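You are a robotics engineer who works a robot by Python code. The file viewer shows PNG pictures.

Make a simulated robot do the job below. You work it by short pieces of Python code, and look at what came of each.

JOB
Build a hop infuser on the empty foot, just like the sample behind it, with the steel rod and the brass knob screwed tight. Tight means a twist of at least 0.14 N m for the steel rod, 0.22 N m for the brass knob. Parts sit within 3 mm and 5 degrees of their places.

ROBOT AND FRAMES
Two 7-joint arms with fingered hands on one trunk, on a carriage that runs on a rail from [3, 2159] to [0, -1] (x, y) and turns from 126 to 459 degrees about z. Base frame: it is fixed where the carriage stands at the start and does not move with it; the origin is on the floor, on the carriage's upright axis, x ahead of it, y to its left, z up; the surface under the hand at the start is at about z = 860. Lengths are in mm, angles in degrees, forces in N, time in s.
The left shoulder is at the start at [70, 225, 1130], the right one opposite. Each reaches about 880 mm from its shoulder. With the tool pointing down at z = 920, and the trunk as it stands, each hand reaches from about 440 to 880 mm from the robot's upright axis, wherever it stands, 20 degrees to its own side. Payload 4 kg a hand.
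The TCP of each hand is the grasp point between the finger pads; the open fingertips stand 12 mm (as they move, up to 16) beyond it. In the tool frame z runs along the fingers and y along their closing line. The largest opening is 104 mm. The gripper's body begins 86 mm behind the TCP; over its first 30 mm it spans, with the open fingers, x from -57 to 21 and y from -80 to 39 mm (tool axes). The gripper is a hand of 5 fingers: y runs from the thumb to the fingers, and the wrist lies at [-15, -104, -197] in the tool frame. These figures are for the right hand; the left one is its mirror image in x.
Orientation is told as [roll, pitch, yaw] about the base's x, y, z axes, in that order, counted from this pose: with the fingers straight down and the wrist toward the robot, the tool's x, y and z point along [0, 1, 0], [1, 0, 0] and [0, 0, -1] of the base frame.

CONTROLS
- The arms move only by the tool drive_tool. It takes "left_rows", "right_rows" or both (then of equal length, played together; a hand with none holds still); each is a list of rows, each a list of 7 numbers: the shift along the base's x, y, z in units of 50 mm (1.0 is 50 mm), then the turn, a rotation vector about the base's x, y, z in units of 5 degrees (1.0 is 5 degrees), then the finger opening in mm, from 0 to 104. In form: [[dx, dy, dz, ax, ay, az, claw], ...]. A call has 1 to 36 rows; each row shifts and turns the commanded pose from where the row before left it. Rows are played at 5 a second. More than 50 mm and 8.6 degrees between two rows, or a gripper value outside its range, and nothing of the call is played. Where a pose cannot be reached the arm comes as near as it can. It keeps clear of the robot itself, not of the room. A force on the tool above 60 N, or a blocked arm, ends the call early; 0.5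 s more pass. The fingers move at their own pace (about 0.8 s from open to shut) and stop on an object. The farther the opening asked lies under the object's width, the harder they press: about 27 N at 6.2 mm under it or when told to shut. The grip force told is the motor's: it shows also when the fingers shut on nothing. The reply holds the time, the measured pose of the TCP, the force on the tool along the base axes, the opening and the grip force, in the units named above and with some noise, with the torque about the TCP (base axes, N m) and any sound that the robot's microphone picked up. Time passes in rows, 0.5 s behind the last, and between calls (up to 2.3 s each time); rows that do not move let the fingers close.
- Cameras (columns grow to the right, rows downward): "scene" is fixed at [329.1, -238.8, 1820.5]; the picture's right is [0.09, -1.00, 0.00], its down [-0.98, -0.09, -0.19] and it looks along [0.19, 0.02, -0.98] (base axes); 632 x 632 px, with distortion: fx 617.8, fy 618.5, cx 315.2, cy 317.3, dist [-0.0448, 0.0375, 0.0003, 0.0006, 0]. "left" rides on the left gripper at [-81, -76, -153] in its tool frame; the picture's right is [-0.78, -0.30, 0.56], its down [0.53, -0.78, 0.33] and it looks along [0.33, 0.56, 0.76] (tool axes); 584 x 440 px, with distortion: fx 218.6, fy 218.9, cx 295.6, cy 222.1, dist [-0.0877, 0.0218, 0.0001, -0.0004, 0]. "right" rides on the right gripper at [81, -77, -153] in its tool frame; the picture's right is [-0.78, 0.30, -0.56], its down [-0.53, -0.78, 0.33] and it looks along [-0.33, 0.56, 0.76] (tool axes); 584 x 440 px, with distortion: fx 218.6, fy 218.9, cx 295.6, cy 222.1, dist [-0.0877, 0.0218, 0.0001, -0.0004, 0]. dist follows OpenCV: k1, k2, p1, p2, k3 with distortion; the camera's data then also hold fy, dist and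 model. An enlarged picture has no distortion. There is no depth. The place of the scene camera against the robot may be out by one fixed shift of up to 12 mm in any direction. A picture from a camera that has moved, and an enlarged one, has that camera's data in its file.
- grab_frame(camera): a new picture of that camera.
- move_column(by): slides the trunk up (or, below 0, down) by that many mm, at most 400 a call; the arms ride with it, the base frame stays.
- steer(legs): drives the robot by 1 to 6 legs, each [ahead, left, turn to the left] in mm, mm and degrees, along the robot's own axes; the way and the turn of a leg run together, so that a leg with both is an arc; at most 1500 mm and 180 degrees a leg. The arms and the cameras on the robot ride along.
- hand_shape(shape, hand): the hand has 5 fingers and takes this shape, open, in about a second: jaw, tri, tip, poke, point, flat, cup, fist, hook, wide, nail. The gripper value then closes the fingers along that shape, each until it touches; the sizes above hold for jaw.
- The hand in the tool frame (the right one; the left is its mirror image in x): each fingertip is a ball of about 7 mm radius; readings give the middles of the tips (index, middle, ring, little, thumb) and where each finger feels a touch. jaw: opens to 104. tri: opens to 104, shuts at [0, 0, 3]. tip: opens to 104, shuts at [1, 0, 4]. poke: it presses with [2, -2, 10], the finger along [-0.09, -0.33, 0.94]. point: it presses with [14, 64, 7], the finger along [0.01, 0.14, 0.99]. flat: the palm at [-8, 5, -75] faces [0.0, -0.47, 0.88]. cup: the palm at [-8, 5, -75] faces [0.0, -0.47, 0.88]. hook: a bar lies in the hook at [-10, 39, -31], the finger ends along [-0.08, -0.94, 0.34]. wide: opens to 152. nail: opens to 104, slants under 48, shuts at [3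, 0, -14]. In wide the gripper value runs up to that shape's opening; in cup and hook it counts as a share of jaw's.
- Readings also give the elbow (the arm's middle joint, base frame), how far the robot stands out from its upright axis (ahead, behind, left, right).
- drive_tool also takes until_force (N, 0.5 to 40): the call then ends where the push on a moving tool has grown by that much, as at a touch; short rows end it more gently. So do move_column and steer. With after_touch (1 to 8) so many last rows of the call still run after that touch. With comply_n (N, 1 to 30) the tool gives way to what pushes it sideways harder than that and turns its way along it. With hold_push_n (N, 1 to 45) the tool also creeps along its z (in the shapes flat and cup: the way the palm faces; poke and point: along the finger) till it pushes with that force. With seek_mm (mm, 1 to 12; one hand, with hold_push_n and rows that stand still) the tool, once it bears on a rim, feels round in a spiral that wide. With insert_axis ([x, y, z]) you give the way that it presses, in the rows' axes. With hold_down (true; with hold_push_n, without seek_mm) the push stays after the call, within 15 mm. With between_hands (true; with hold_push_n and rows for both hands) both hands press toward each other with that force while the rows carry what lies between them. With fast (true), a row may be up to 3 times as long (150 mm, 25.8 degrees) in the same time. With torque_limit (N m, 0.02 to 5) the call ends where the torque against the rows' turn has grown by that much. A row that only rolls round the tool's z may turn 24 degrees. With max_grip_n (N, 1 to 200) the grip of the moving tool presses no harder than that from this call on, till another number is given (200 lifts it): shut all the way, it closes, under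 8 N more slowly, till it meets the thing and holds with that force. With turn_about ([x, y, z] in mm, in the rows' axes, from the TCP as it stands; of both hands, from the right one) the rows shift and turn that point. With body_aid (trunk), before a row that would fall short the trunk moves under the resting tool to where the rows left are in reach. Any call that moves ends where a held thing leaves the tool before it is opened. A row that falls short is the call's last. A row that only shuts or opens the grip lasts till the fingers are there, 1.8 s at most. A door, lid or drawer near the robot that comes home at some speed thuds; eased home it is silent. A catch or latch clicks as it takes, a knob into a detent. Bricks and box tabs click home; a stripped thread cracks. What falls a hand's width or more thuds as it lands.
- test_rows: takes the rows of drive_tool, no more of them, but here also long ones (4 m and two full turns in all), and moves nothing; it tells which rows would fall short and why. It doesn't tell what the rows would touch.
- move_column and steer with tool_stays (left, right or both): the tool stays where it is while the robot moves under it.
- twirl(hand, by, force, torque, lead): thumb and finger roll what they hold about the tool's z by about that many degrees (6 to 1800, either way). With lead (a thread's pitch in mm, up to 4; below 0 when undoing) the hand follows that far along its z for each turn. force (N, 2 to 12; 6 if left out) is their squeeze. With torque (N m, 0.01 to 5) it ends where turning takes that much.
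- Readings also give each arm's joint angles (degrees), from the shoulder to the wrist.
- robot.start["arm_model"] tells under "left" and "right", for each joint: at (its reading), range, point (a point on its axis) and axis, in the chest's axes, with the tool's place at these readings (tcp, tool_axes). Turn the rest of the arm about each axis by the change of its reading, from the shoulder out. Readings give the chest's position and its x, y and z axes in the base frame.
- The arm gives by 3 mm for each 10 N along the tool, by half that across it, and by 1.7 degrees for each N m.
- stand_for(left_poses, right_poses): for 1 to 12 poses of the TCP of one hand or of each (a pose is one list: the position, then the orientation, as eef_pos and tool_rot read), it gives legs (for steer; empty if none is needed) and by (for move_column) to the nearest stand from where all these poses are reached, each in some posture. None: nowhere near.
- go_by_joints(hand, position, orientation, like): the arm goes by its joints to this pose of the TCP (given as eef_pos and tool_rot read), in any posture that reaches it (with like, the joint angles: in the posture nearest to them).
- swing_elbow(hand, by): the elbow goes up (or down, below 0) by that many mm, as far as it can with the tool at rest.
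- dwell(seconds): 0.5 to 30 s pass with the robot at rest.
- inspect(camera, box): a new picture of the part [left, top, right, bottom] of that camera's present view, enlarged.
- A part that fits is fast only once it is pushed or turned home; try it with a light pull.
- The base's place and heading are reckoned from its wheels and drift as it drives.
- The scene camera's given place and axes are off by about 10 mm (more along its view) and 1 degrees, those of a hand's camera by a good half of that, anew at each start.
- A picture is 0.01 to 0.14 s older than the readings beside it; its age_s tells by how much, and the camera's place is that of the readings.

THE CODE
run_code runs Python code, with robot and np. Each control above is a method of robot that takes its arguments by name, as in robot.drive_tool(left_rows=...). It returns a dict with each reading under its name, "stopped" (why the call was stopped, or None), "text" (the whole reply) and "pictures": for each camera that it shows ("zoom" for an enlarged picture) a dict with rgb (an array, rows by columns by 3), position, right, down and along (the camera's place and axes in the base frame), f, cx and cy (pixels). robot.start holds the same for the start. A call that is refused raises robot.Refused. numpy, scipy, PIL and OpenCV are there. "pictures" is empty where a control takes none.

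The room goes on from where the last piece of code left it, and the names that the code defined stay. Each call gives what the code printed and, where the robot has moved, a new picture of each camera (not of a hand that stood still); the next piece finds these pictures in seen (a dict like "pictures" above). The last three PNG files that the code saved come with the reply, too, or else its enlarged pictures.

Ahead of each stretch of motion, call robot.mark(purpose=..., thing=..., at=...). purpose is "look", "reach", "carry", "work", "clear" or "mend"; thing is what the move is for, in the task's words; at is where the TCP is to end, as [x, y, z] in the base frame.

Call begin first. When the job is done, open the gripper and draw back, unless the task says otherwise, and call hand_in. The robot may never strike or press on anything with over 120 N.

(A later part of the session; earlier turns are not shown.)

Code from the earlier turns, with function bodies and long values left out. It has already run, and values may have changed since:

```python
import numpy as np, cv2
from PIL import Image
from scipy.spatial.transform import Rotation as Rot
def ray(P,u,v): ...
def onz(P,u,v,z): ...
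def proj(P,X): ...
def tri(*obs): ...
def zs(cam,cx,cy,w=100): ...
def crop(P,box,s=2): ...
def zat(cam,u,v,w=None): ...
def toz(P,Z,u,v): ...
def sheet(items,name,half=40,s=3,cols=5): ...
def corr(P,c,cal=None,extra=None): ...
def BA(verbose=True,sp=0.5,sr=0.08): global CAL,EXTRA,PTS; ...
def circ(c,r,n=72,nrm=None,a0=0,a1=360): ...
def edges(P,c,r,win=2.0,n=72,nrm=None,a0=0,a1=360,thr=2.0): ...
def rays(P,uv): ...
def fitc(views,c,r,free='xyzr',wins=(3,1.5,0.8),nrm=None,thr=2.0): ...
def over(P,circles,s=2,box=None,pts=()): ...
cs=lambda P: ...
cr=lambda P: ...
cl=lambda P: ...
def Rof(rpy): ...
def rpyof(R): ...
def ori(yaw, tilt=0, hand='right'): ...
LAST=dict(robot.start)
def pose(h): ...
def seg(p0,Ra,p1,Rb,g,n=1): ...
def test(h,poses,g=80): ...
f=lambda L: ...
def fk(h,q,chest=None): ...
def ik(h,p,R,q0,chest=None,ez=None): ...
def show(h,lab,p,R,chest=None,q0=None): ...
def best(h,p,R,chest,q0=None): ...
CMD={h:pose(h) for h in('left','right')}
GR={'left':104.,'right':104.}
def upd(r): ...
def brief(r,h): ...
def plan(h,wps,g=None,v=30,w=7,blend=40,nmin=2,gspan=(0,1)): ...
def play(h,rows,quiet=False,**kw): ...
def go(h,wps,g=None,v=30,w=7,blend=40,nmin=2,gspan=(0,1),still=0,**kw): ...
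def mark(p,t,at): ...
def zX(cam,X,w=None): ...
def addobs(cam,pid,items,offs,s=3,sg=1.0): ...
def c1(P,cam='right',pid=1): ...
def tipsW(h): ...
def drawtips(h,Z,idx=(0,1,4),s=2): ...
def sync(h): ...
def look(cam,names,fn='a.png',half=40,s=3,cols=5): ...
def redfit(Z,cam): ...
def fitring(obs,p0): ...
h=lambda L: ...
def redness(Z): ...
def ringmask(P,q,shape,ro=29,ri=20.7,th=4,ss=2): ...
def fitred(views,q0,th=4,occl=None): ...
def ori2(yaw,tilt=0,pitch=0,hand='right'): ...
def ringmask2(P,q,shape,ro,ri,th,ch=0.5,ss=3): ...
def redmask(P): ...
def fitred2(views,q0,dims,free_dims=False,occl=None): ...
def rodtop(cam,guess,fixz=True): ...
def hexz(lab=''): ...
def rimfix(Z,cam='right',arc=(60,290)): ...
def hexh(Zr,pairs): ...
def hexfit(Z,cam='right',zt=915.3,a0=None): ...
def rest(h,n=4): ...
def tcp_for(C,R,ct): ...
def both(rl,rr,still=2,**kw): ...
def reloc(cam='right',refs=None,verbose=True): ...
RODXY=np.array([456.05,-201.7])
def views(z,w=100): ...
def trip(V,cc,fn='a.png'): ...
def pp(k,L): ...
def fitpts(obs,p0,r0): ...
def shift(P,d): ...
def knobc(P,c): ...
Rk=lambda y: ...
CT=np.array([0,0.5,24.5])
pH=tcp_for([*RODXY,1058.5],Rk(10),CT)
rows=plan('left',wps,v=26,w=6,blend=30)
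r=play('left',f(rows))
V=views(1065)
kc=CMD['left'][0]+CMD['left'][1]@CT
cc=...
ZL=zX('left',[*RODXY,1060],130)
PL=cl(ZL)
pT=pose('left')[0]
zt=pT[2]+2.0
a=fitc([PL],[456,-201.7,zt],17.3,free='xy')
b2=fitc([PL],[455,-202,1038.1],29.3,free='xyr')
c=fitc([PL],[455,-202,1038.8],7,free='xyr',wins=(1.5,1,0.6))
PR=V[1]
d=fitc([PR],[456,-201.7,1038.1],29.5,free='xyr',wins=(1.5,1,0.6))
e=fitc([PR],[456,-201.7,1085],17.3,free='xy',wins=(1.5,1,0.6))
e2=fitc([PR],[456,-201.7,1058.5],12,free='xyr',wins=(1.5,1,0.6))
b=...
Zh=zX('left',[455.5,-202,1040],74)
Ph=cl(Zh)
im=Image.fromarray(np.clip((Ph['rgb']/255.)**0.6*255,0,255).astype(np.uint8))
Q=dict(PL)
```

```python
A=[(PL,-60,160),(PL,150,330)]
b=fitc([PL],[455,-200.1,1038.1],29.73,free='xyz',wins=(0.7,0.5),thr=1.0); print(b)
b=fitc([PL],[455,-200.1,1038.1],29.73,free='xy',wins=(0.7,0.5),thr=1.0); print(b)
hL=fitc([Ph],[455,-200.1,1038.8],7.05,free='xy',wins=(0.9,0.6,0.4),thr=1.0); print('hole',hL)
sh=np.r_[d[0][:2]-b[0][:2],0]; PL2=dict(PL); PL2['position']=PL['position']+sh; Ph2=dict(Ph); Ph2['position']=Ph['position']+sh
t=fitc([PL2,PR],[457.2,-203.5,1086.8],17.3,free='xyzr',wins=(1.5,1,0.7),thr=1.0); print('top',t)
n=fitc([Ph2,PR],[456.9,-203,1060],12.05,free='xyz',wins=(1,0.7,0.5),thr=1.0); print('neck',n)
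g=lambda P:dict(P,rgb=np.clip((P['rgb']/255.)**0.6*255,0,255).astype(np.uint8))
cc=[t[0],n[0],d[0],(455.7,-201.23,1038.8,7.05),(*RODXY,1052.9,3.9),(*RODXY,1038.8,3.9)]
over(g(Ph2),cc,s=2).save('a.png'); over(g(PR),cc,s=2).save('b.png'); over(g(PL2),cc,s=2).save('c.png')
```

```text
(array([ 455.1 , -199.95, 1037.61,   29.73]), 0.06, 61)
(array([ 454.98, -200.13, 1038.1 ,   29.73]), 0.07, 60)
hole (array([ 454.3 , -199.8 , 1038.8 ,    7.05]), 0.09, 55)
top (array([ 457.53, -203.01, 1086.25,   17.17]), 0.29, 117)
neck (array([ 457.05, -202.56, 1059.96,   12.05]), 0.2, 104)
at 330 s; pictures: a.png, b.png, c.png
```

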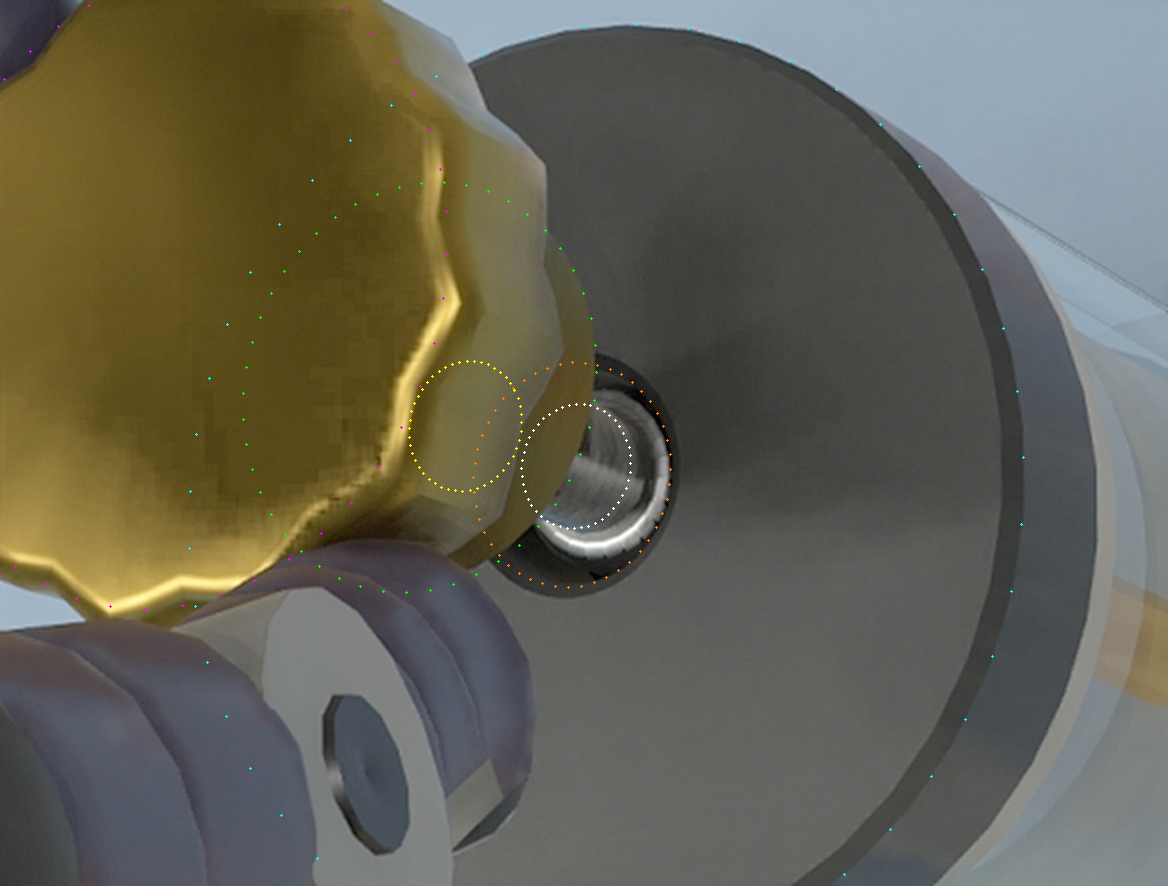

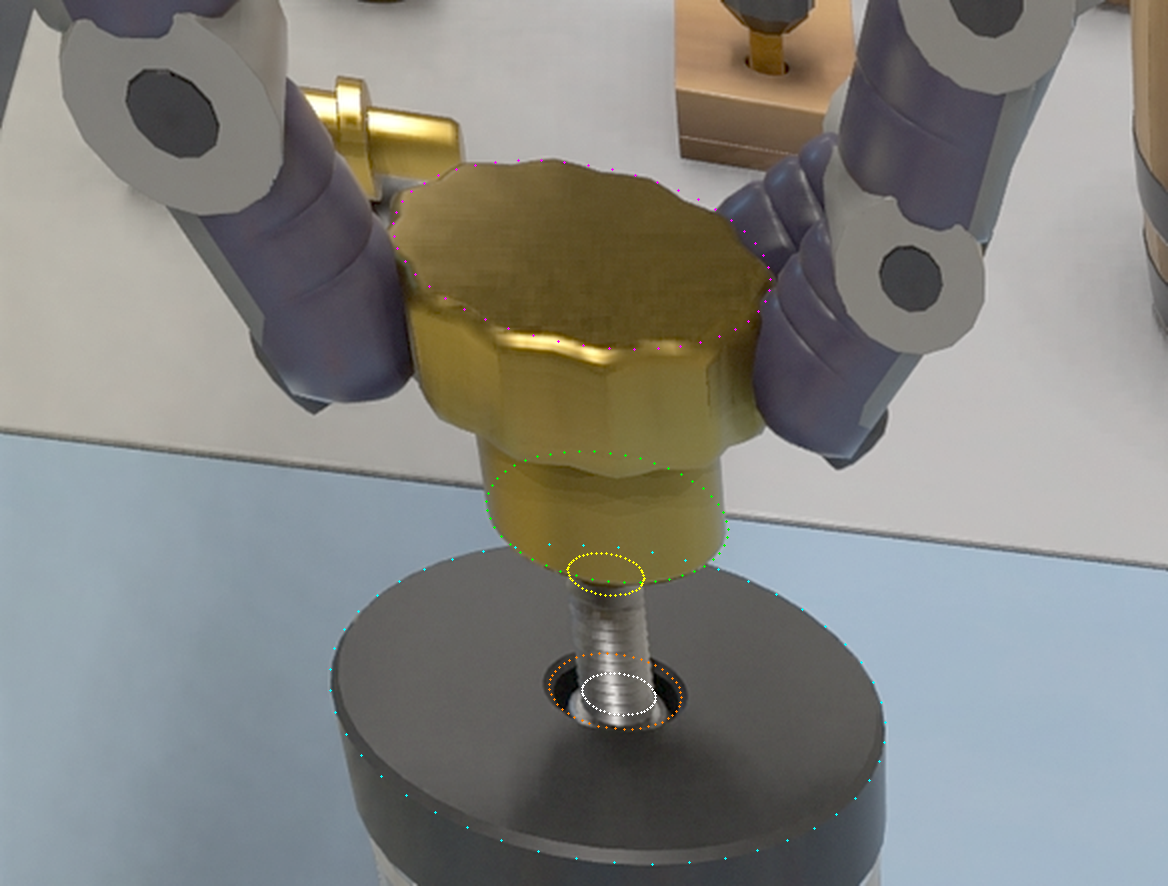

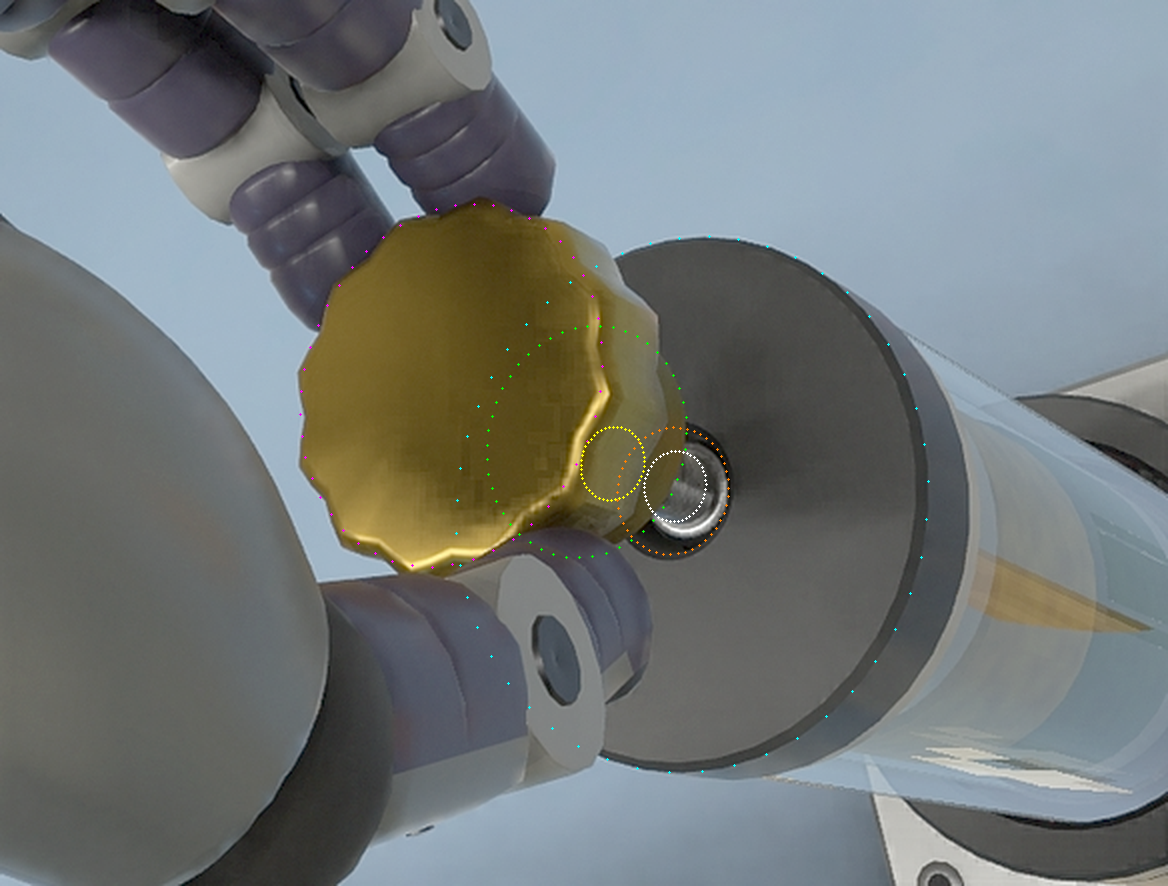

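```python
g_=GR['left']
p0=CMD['left'][0].copy()
mark('carry','brass knob',p0+[-1.1,1.0,-13])
rows=[[-0.55/50,0.5/50,-2/50,0,0,0,g_]]*2+[[0,0,-1.0/50,0,0,0,g_]]*17
r=play('left',f(rows),until_force=3)
print(r['left_touch'])
T=rest('left',2)
V=views(1055)
kc=CMD['left'][0]
trip(V,[(*RODXY,1052.9,4),(455.7,-201.23,1038.1,29.73)])
PR=V[1]
zb=pose('left')[0][2]-23
print(fitc([PR],[456,-201.6,zb],12.05,free='xz',wins=(2,1,0.6),thr=1.0),fitc([PR],[456.4,-202,zb+26.3],17.2,free='xz',wins=(2,1,0.6),thr=1.0))
Image.fromarray(g(PR)['rgb']).resize((1168,886),Image.LANCZOS).save('b.png')
```

```text
t 333.5 stopped: stopped in row 16 (left hand): the force on the tool changed by as much as was asked; the commanded pose now lies on the row's line, as far along as the tool got | eef_pos=[453.9, -201.4, 1068.2] tool_rot=[0.2, -1.1, 10.4] contact_force=[0.7, -0.7, 1.1] ft_torque=[-0.01, 0.02, 0.0] grip_width=28.9 finger_force=15.0 elbow=[355.1, 113.6, 1281.5]
    left_touch: [[-7.5, 18.0, 4.7], [8.3, 16.5, 3.8], -, -, [1.6, -16.8, 3.3]]
    left joints allow a turn about the tool's z of: [160.0, 0.0]
    stopped in row 16 (left hand): the force on the tool changed by as much as was asked; the commanded pose now lies on the row's line, as far along as the tool got
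    cmd [ 453.9 -201.4 1068.2] [ 0.2 -1.1 10.4]
[[-7.5, 18.0, 4.7], [8.3, 16.5, 3.8], None, None, [1.6, -16.8, 3.3]]
[[   0.     -0.03    0.03    0.76   -1.07    0.64  453.9  -201.3  1068.2     0.2    -1.1    10.4 ]
 [  -0.02   -0.01   -0.01    0.61   -0.65    0.91  453.9  -201.4  1068.2     0.2    -1.1    10.4 ]]
mean [  -0.01    -0.02     0.01     0.685   -0.86     0.775  453.9   -201.35  1068.2      0.2     -1.1     10.4  ]
reloc 2 [ 1.24  0.61 -0.48  0.03 -0.08  0.02] 0.2
(array([ 455.74, -201.6 , 1044.26,   12.05]), 0.09, 60) (array([ 456.1 , -202.  , 1070.52,   17.2 ]), 0.24, 46)
at 334 s; pictures: scene, left, a.png, b.png
```

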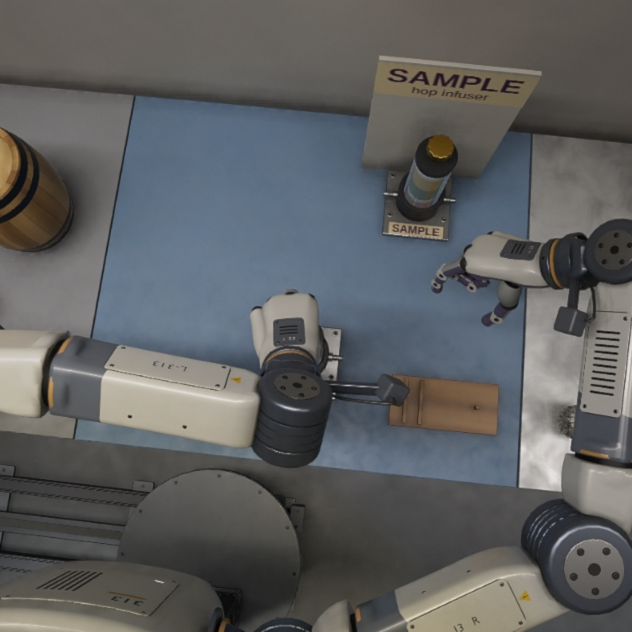

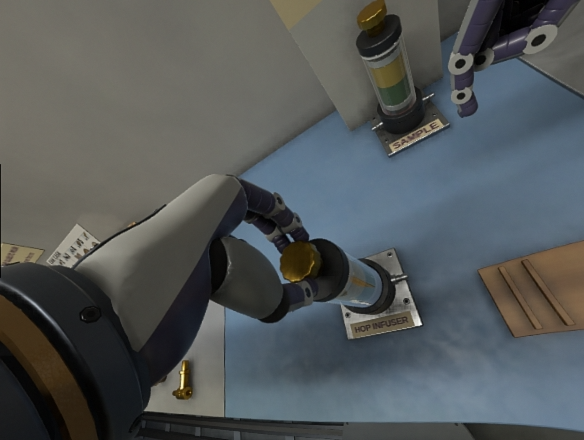

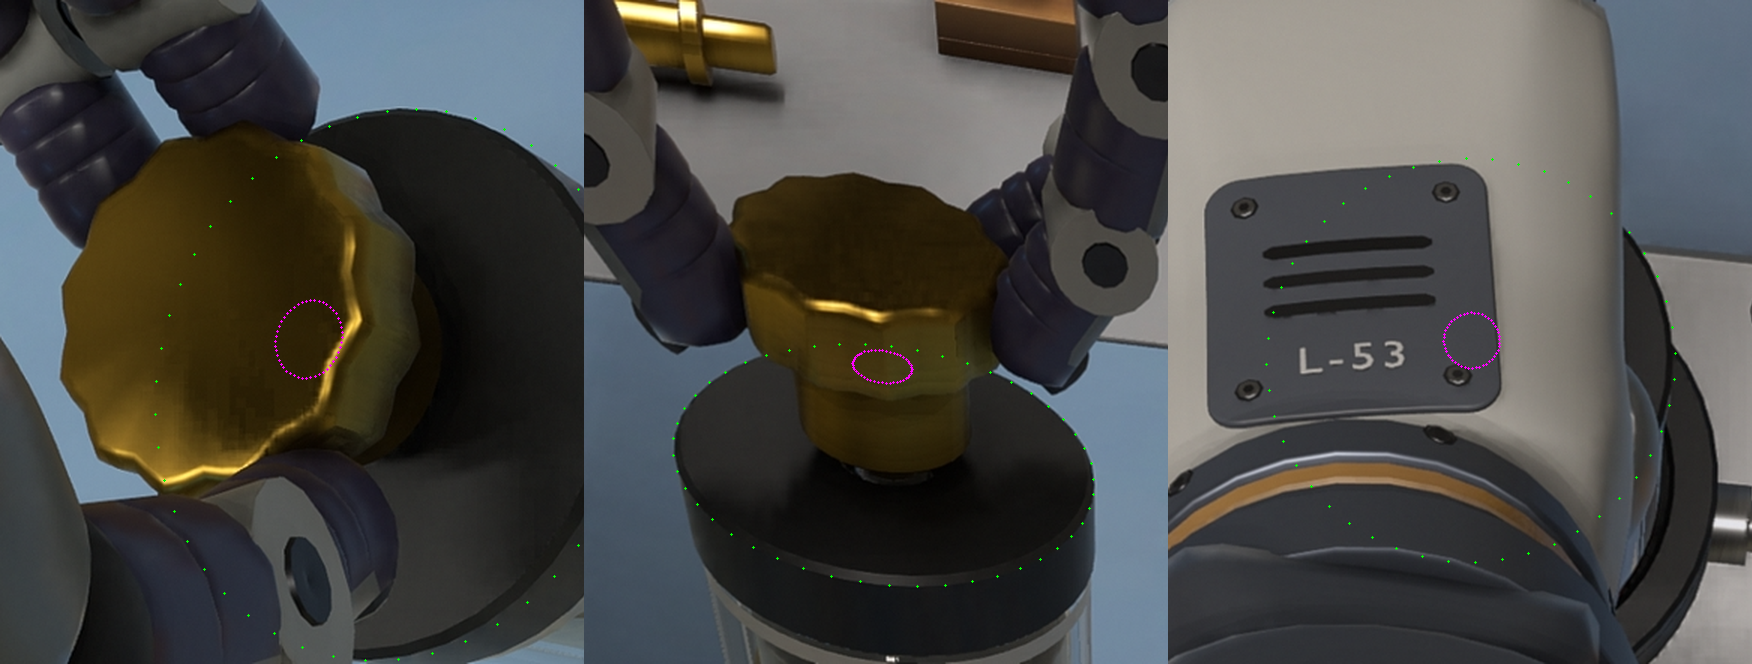

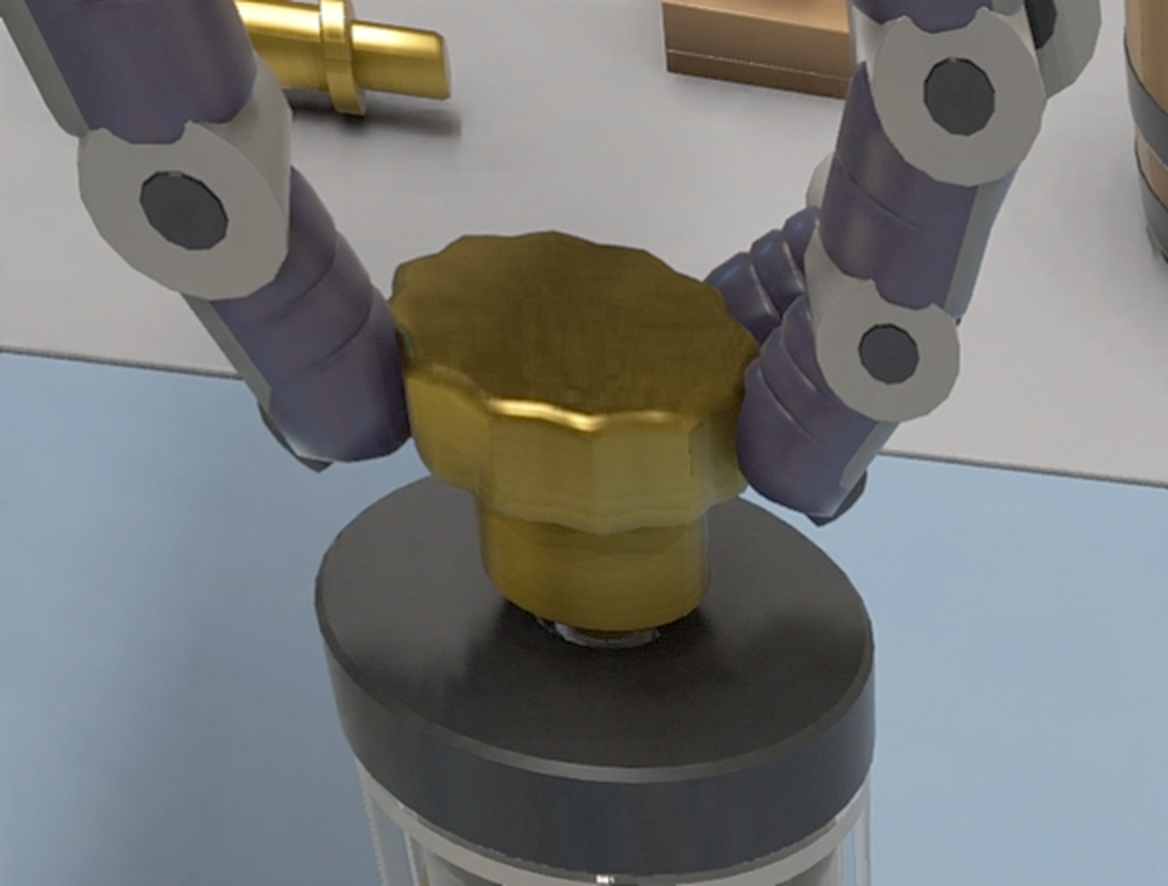

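```python
import types
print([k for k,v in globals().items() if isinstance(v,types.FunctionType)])
p,R=pose('left')
for name,rows in (('vert',[[0,0,0,0,0,-3.75,20]]*8),('tool',[[0,0,0,*(R[:,2]*3.75),20]]*8)):
    try:
        t=robot.test_rows(left_rows=f(rows)); print(name,t['text'][:400])
    except Exception as e: print(name,'ERR',e)
print(LAST['left_joint angles'])
print(robot.start['arm_model']['left'])
```

```text
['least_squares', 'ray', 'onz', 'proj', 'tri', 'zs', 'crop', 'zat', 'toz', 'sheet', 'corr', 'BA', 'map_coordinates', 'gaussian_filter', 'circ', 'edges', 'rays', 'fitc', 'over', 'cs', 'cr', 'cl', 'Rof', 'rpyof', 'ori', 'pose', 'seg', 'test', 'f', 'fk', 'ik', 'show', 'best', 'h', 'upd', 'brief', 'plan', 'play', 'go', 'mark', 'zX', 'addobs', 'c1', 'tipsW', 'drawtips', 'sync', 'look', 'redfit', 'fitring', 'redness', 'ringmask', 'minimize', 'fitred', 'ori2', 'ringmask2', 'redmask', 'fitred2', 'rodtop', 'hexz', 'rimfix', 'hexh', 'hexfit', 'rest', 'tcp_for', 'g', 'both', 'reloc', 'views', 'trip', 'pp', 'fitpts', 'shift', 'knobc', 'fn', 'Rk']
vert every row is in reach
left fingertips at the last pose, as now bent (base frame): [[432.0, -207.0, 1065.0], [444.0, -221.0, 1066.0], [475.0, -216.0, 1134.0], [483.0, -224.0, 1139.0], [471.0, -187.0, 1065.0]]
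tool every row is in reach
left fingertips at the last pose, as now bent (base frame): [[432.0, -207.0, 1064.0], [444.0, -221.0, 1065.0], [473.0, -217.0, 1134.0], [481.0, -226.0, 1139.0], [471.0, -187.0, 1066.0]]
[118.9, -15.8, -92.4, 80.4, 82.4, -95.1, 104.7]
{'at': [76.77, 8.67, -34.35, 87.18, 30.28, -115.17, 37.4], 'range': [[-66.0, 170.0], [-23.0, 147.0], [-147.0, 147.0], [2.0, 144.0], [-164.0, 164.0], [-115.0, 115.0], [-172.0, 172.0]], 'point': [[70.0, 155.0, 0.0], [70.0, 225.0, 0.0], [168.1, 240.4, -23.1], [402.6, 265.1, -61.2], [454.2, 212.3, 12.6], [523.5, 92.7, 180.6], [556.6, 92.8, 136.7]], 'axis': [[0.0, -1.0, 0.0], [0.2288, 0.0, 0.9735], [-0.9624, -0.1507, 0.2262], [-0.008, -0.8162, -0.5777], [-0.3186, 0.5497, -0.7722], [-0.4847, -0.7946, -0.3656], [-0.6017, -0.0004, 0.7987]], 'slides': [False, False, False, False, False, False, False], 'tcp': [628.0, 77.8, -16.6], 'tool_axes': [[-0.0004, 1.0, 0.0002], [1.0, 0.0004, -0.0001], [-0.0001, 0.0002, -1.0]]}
at 334 s; pictures: scene
```

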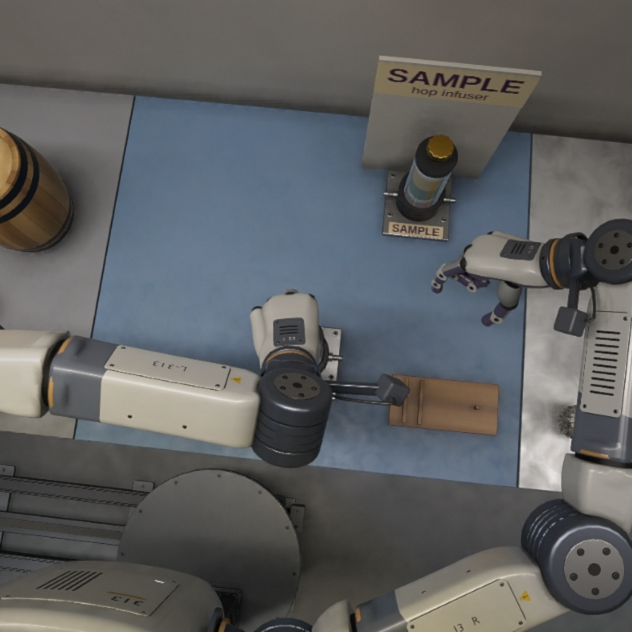

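```python
def rollrows(R,angs,g,ct=(0,0,0),dz=0,extra=(0,0,0)):
    ct=np.array(ct,float); rows=[]; tot=sum(angs)
    for a in angs:
        R2=Rot.from_euler('z',a,degrees=True).as_matrix()@R
        d=R@ct-R2@ct+np.array([0,0,dz*a/tot])+np.array(extra)*a/tot
        rows.append([*(d/50),0,0,a/5,g]); R=R2
    return rows
p,R=pose('left')
angs=[-3,-6]+[-8]*17+[-4]; print(sum(angs))
mark('work','brass knob',p)
r=play('left',f(rollrows(R,angs,GR['left'],ct=(-0.2,0.9,0))),hold_push_n=3,torque_limit=0.12)
print(r['left_touch'],r['left_joint angles'])
T=rest('left',2)
def knobz(show=True):
    ZR=zX('right',[*RODXY,1052]); e=reloc(verbose=False); PR=corr(ZR,'right',extra=e)
    l=fitc([PR],[455.7,-201.23,1038.1],29.73,free='xz',wins=(1.2,0.7,0.5),thr=1.0)
    n=fitc([PR],[455.8,-201.6,KZ[-1]-0.4],12.05,free='xz',wins=(1.2,0.8,0.5),thr=1.0)
    print('lid',l,'neck',n); KZ.append(n[0][2])
    if show: over(dict(PR,rgb=np.clip((PR['rgb']/255.)**0.6*255,0,255).astype(np.uint8)),[l[0],n[0]],s=2).save('b.png')
    return PR
KZ=[1044.26]
PR=knobz()
```

```text
-149
t 339.0 stopped: None | eef_pos=[456.0, -200.3, 1067.0] tool_rot=[-0.2, -1.1, -138.9] contact_force=[1.5, -0.5, 1.2] ft_torque=[0.01, -0.04, 0.06] grip_width=29.6 finger_force=14.6 elbow=[390.0, 116.9, 1159.2]
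    left_touch: [[-5.7, 17.4, 4.2], [7.1, 16.6, 3.2], -, -, [0.8, -16.8, 3.1]]
    left joints allow a turn about the tool's z of: [10.0, -160.0]
    cmd [ 456.  -200.3 1067. ] [  -0.2   -1.1 -138.9]
[[-5.7, 17.4, 4.2], [7.1, 16.6, 3.2], None, None, [0.8, -16.8, 3.1]] [94.0, -15.0, -65.9, 49.3, 114.6, -97.4, -66.7]
[[   0.      0.03    0.03    0.9    -0.07    1.49  456.   -200.2  1067.     -0.1    -1.1  -138.7 ]
 [   0.01    0.02   -0.03    0.73   -0.54    2.99  455.9  -200.2  1067.     -0.1    -1.1  -138.7 ]]
mean [   0.005    0.025    0.       0.815   -0.305    2.24   455.95  -200.2   1067.      -0.1     -1.1   -138.7  ]
lid (array([ 455.63, -201.23, 1038.01,   29.73]), 0.07, 60) neck (array([ 455.61, -201.6 , 1043.73,   12.05]), 0.11, 59)
at 340 s; pictures: scene, left, b.png
```

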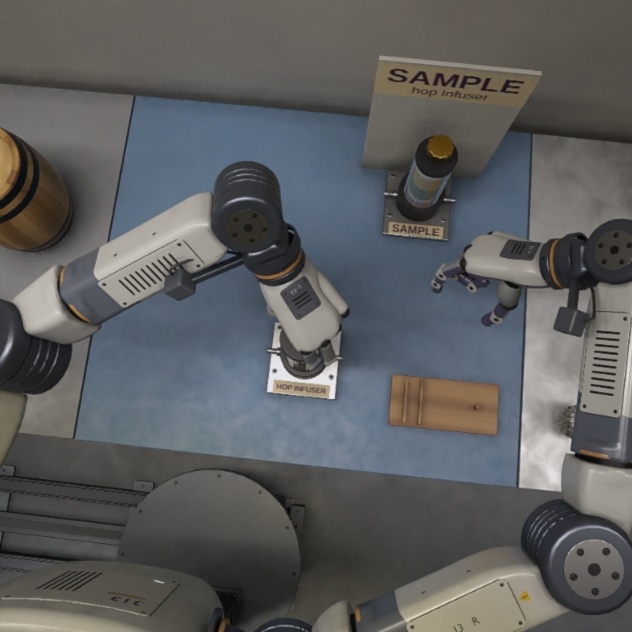

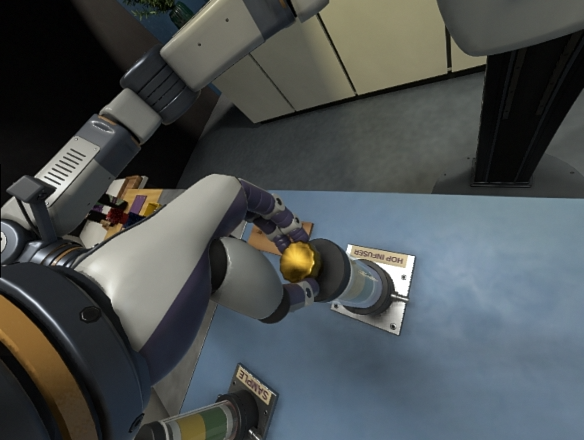

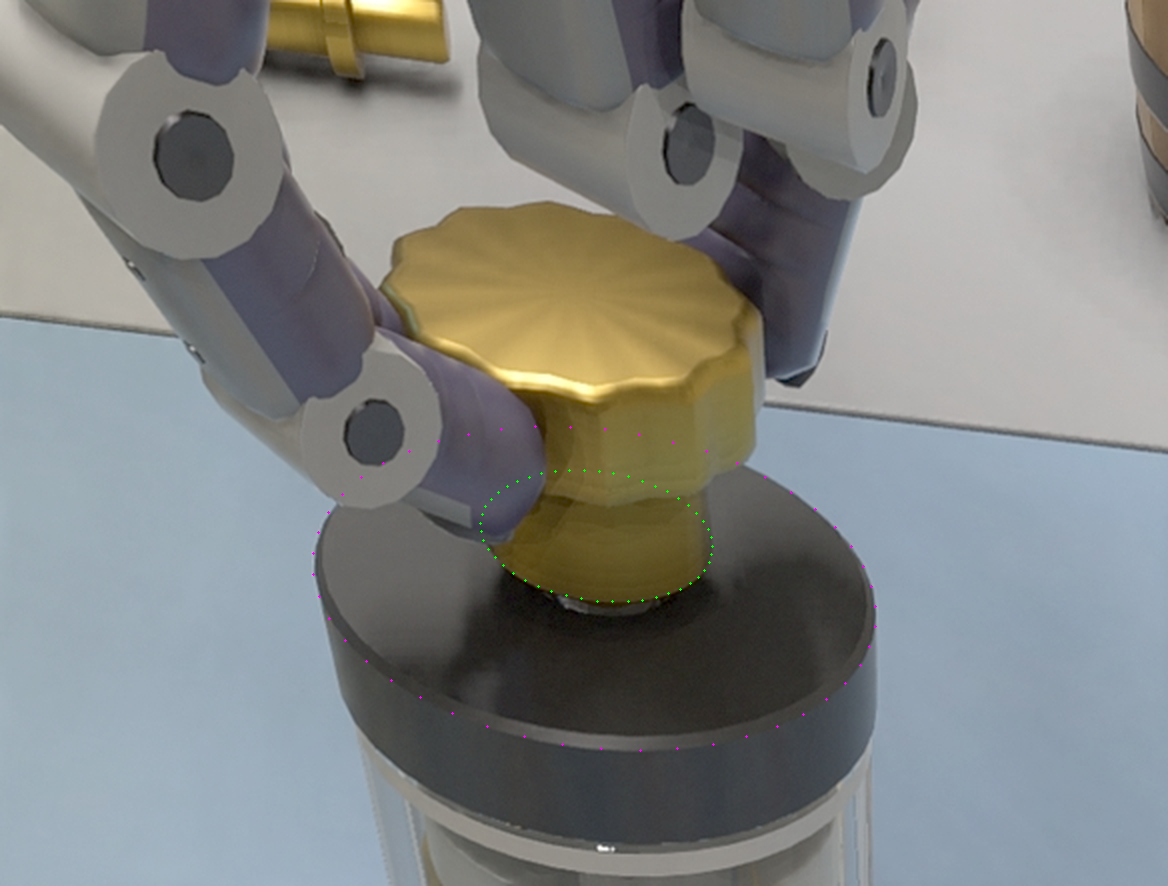

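```python
A0=np.array([454.0,-201.3]); A1=np.array([455.9,-200.3]); ZT=[1067.2]
def prof(tot,step):
    n=int(np.ceil(abs(tot)/step))+2
    sp=np.minimum(1,np.minimum((np.arange(n)+0.6)/1.8,(n-np.arange(n)-0.4)/1.8)); return sp/sp.sum()*tot
def yawnow(): return rpyof(CMD['left'][1])[2]
def back(y0=9.0,gopen=44,close=20,z=None,**kw):
    p,R=CMD['left']; z=ZT[-1] if z is None else z
    tgt=np.r_[A0,z]; Rt=Rk(y0); a=prof(y0-yawnow(),20); fr=np.r_[0,np.cumsum(a)]/a.sum()
    rp0=rpyof(R); rp1=np.array([0,-0.9,y0]); rows=[[0]*6+[gopen]]; Rp=R
    for i in range(len(a)):
        Rn=Rof(rp0+(rp1-rp0)*fr[i+1]); rv=np.degrees(Rot.from_matrix(Rn@Rp.T).as_rotvec()); Rp=Rn
        rows.append([*((tgt-p)*(fr[i+1]-fr[i])/50),*(rv/5),gopen if i<len(a)-1 else 38])
    rows+=[[0]*6+[close]]
    mark('reach','brass knob',tgt)
    try: return play('left',f(rows),quiet=True,**kw)
    except robot.Refused as e:
        print('refused:',str(e)[:120]); return play('left',f(rows),quiet=True,fast=True,**kw)
def fwd(ang=-149,step=12,tl=0.12,**kw):
    p,R=CMD['left']; a=prof(ang,step); dz=1.25*ang/360
    rows=rollrows(R,a,GR['left'],ct=(-0.2,0.9,0),dz=dz,extra=np.array([0.2,0.7,0])*ang/-149)
    mark('work','brass knob',p+[0,0,dz])
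    r=play('left',f(rows),quiet=True,torque_limit=tl,**kw); ZT.append(ZT[-1]+dz); return r
def line(r): print(r['time'],r['stopped'],r['left_eef_pos'],r['left_tool_rot'],'F',r['left_contact_force'],'T',r['left_ft_torque'],r['left_grip_width'],r['left_finger_force'],'el',r['left_elbow'],r['left_touch'], [l for l in r['text'].split('\n') if any(w in l.lower() for w in('sound','hear','short','click','crack'))])
r=back(); line(r)
try:
    r=fwd(); line(r)
except robot.Refused as e:
    print('refused',e)
PR=knobz()
```

```text
344.5 None [453.9, -201.5, 1066.6] [0.4, -0.9, 9.0] F [1.5, 0.0, 1.4] T [0.01, -0.02, 0.04] 30.3 15.0 el [345.4, 116.3, 1286.5] [[-7.3, 16.4, 3.8], [7.1, 17.0, 4.0], None, None, [0.2, -18.0, 3.1]] []
347.9 None [456.9, -202.0, 1066.9] [0.4, -1.1, -140.0] F [0.4, 1.1, 1.1] T [0.03, -0.01, 0.01] 29.6 15.1 el [389.4, 127.8, 1196.1] [[-6.1, 15.6, 3.8], [6.3, 15.6, 4.1], None, None, [0.5, -16.6, 3.3]] []
lid (array([ 455.59, -201.23, 1038.01,   29.73]), 0.1, 59) neck (array([ 455.69, -201.6 , 1043.27,   12.05]), 0.16, 58)
at 348 s; pictures: scene, b.png
```

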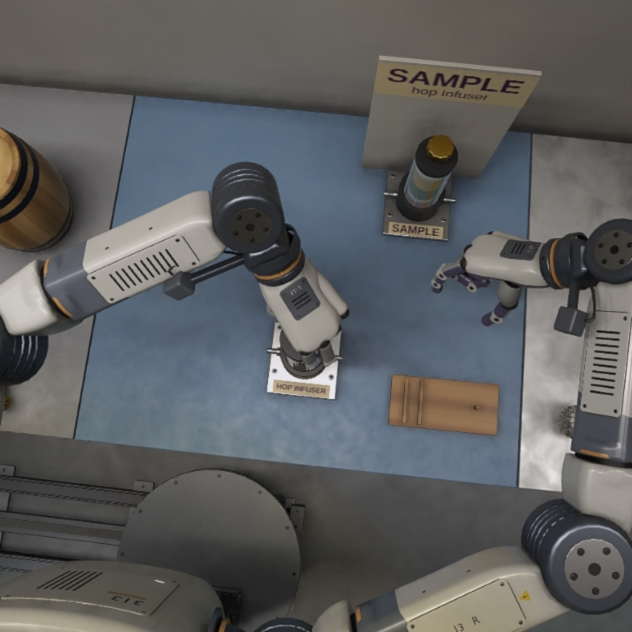

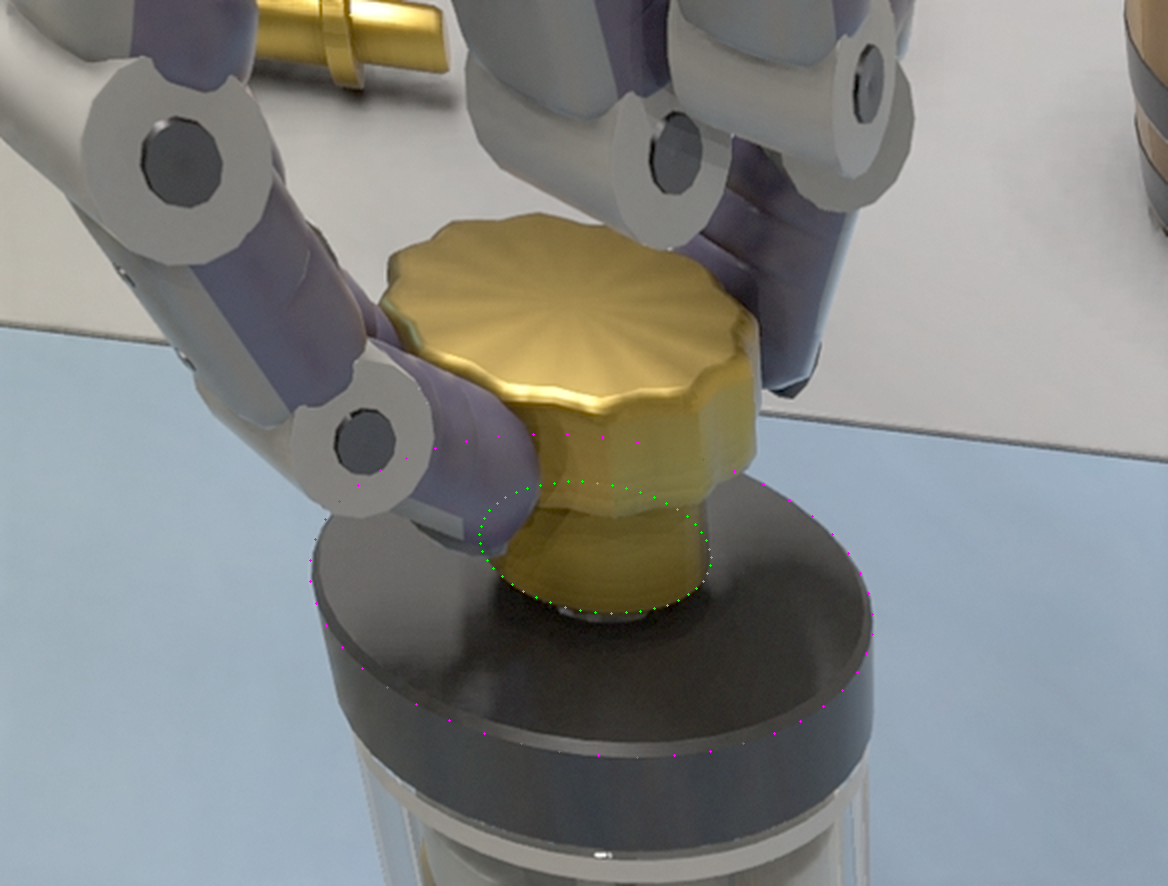

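```python
for i in range(4):
    r=back(); line(r)
    if r['stopped']: break
    r=fwd(); line(r)
    PR=knobz()
    if r['stopped'] or r['left_elbow'][2]<1060: break
print(KZ,ZT)
```

```text
352.2 None [454.3, -200.8, 1066.0] [0.3, -0.7, 9.1] F [0.7, 0.5, 0.9] T [0.0, -0.03, -0.03] 28.1 14.9 el [340.9, 113.1, 1301.9] [[-7.4, 17.2, 5.0], [6.6, 18.1, 3.9], None, None, [-0.3, -15.7, 3.0]] []
355.6 None [456.5, -200.3, 1065.9] [0.3, -0.9, -139.7] F [2.9, -1.9, -0.3] T [0.02, -0.05, 0.03] 26.6 15.1 el [388.6, 133.3, 1199.8] [[-7.8, 17.0, 4.4], [7.4, 17.5, 4.0], None, None, [0.1, -16.6, 4.5]] []
lid (array([ 455.65, -201.23, 1038.  ,   29.73]), 0.08, 56) neck (array([ 455.56, -201.6 , 1042.73,   12.05]), 0.13, 56)
359.9 None [453.9, -199.5, 1066.4] [0.1, -1.0, 9.2] F [1.7, 0.4, -0.1] T [0.0, 0.0, -0.03] 30.7 11.4 el [328.8, 110.0, 1317.1] [[-7.0, 18.2, 3.2], [7.4, 16.2, 4.0], None, None, [-1.1, -16.2, 2.9]] []
363.3 None [456.7, -200.5, 1066.1] [0.5, -1.4, -140.0] F [3.8, -1.8, 0.5] T [0.04, -0.01, 0.07] 28.9 15.3 el [391.6, 128.4, 1191.9] [[-6.6, 18.0, 3.5], [7.5, 16.6, 3.8], None, None, [0.7, -16.4, 3.5]] []
lid (array([ 455.79, -201.23, 1038.03,   29.73]), 0.09, 64) neck (array([ 455.65, -201.6 , 1042.29,   12.05]), 0.09, 58)
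367.9 None [454.5, -200.6, 1066.6] [0.4, -1.1, 9.3] F [-2.7, -0.1, -0.1] T [-0.04, 0.01, -0.04] 31.3 12.9 el [341.9, 115.9, 1305.5] [[-7.5, 18.1, 4.1], [6.4, 16.8, 3.3], None, None, [-1.0, -16.2, 3.5]] []
371.3 None [456.6, -200.0, 1067.1] [0.6, -1.5, -139.8] F [5.6, -2.4, 0.6] T [0.04, -0.02, 0.03] 30.8 14.8 el [391.6, 132.3, 1192.1] [[-5.9, 18.4, 4.1], [7.0, 17.5, 2.9], None, None, [0.3, -16.5, 3.4]] []
lid (array([ 455.95, -201.23, 1038.12,   29.73]), 0.09, 60) neck (array([ 455.84, -201.6 , 1041.89,   12.05]), 0.09, 56)
376.2 None [453.1, -199.6, 1066.6] [0.2, -0.8, 9.2] F [-0.4, -1.0, 0.9] T [0.0, 0.02, 0.02] 32.1 15.3 el [341.1, 115.9, 1305.0] [[-7.9, 18.7, 4.2], [6.1, 17.1, 3.0], None, None, [-0.8, -15.6, 3.0]] []
379.6 None [458.1, -199.5, 1065.8] [0.6, -1.4, -140.0] F [2.8, -2.9, 0.7] T [0.0, -0.03, 0.03] 30.4 15.3 el [393.8, 135.3, 1192.6] [[-6.6, 18.4, 4.1], [8.3, 17.3, 3.9], None, None, [0.6, -14.7, 2.1]] []
lid (array([ 455.96, -201.23, 1038.06,   29.73]), 0.09, 57) neck (array([ 455.89, -201.6 , 1041.41,   12.05]), 0.1, 55)
[1044.26, np.float64(1043.73), np.float64(1043.27), np.float64(1042.73), np.float64(1042.29), np.float64(1041.89), np.float64(1041.41)] [1067.2, 1066.682638888889, 1066.1652777777779, 1065.6479166666668, 1065.1305555555557, 1064.6131944444446]
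at 380 s; pictures: scene, b.png
```

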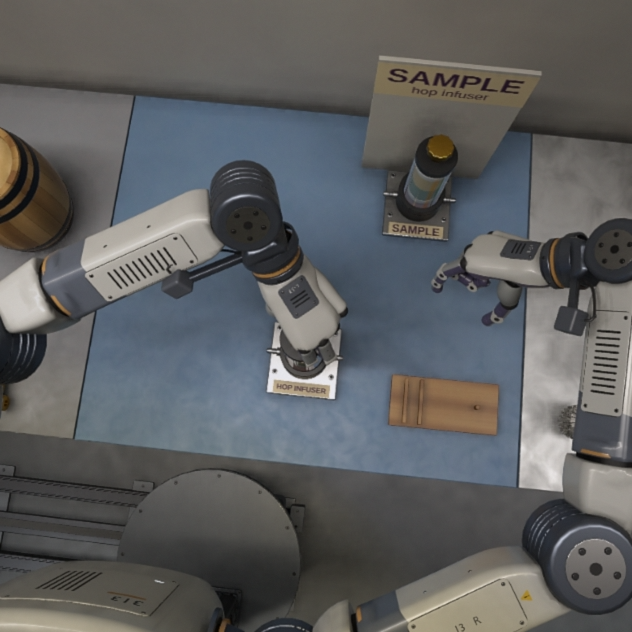

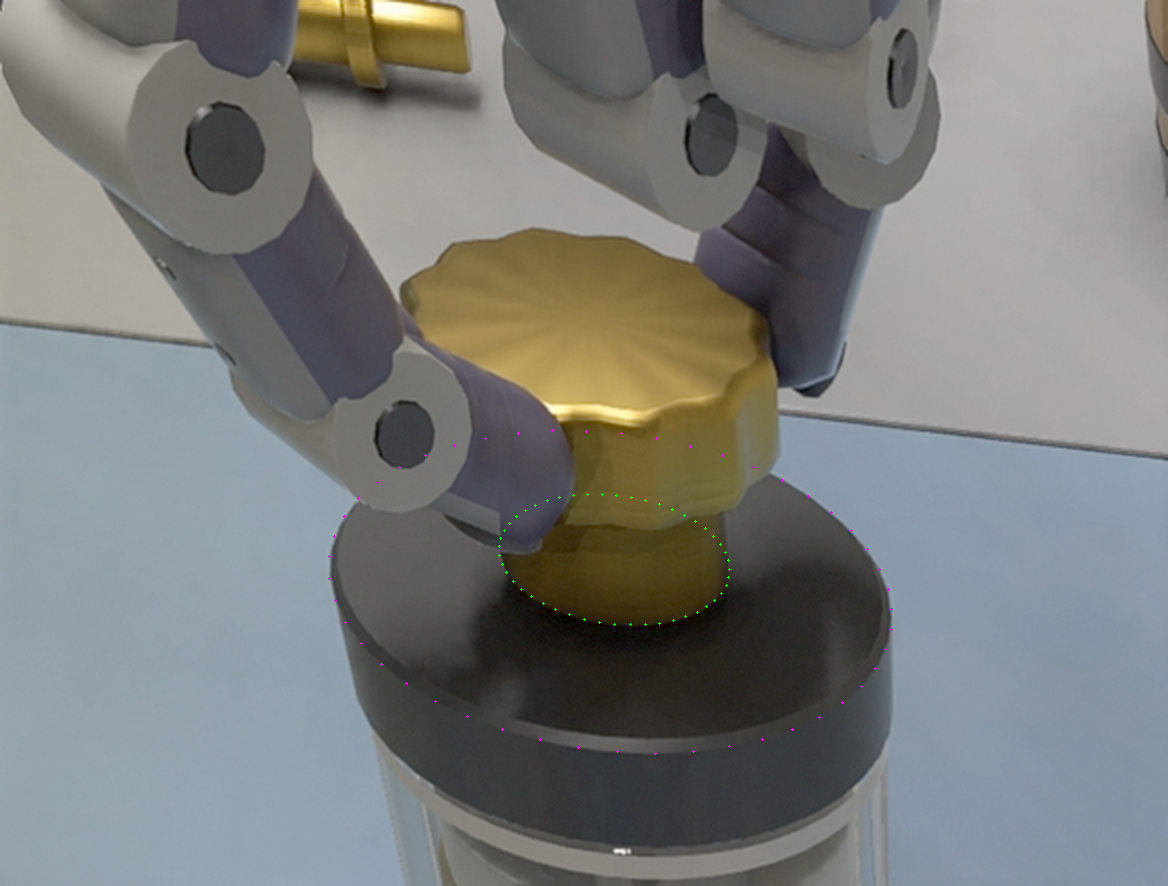

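```python
A0=np.array([454.0,-200.9])
for i in range(4):
    sync('left'); ZT.append(KZ[-1]+23.3)
    r=back(); line(r)
    if r['stopped']: break
    r=fwd(tl=0.11); line(r)
    PR=knobz()
    if r['stopped'] or r['left_elbow'][2]<1060: break
print(np.round(KZ,2))
```

```text
384.3 None [452.7, -201.1, 1065.6] [-0.3, -0.3, 9.1] F [1.3, -0.3, 0.8] T [0.03, -0.03, 0.02] 31.2 15.0 el [346.8, 116.4, 1300.5] [[-8.1, 19.2, 4.0], [6.8, 18.8, 4.0], None, None, [-0.6, -13.5, 3.5]] []
387.8 None [458.1, -200.0, 1064.9] [0.2, -0.8, -139.6] F [7.1, -2.6, -0.5] T [0.0, -0.06, 0.07] 29.3 14.6 el [389.6, 134.8, 1200.7] [[-7.4, 17.0, 4.3], [6.5, 17.3, 4.7], None, None, [-0.5, -16.2, 2.6]] []
lid (array([ 455.9 , -201.23, 1038.19,   29.73]), 0.09, 60) neck (array([ 455.69, -201.6 , 1040.91,   12.05]), 0.13, 54)
392.9 None [450.5, -200.2, 1065.6] [-0.5, -0.6, 8.9] F [3.1, 0.3, 1.5] T [0.01, 0.01, 0.0] 31.5 15.0 el [330.9, 116.0, 1321.2] [[-8.1, 21.0, 4.1], [6.3, 20.1, 4.4], None, None, [-1.2, -13.3, 2.2]] []
396.4 None [456.9, -199.6, 1064.4] [-0.2, -0.7, -139.7] F [10.8, -5.6, 2.8] T [-0.02, -0.09, 0.07] 29.1 15.1 el [389.4, 131.9, 1192.1] [[-7.6, 17.6, 3.7], [7.5, 18.0, 4.8], None, None, [-0.1, -15.3, 3.0]] []
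lid (array([ 455.75, -201.23, 1037.95,   29.73]), 0.07, 62) neck (array([ 455.57, -201.6 , 1040.23,   12.05]), 0.12, 55)
401.6 None [451.1, -200.0, 1063.9] [-0.5, -1.0, 8.8] F [3.9, 0.5, 1.2] T [0.0, -0.06, 0.02] 31.4 15.8 el [340.2, 116.8, 1305.4] [[-8.4, 21.0, 5.4], [5.7, 20.1, 4.1], None, None, [-0.7, -13.5, 1.8]] []
405.0 None [455.9, -200.7, 1063.5] [-0.4, -0.6, -140.1] F [11.5, -3.6, 2.2] T [0.02, -0.08, 0.05] 30.1 15.1 el [391.8, 124.0, 1193.5] [[-6.8, 17.9, 4.3], [6.5, 16.9, 4.3], None, None, [-0.9, -16.5, 3.7]] []
lid (array([ 455.76, -201.23, 1037.91,   29.73]), 0.07, 57) neck (array([ 455.54, -201.6 , 1039.77,   12.05]), 0.16, 54)
409.7 None [450.9, -198.2, 1063.2] [0.1, -1.0, 8.9] F [2.5, 0.3, 0.3] T [0.02, -0.02, 0.0] 32.3 14.7 el [345.9, 118.1, 1296.1] [[-7.9, 21.1, 5.2], [7.9, 18.8, 2.8], None, None, [-2.3, -12.7, 2.0]] []
413.2 None [455.9, -201.1, 1063.8] [0.5, -0.9, -139.8] F [10.3, -6.3, 1.5] T [0.03, -0.09, 0.12] 29.8 14.9 el [392.3, 133.4, 1202.8] [[-6.0, 17.1, 3.6], [8.3, 17.2, 3.3], None, None, [-1.6, -17.0, 2.6]] []
lid (array([ 455.86, -201.23, 1037.98,   29.73]), 0.08, 59) neck (array([ 455.53, -201.6 , 1039.27,   12.05]), 0.15, 56)
[1044.26 1043.73 1043.27 1042.73 1042.29 1041.89 1041.41 1040.91 1040.23 1039.77 1039.27]
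at 413 s; pictures: scene, b.png
```

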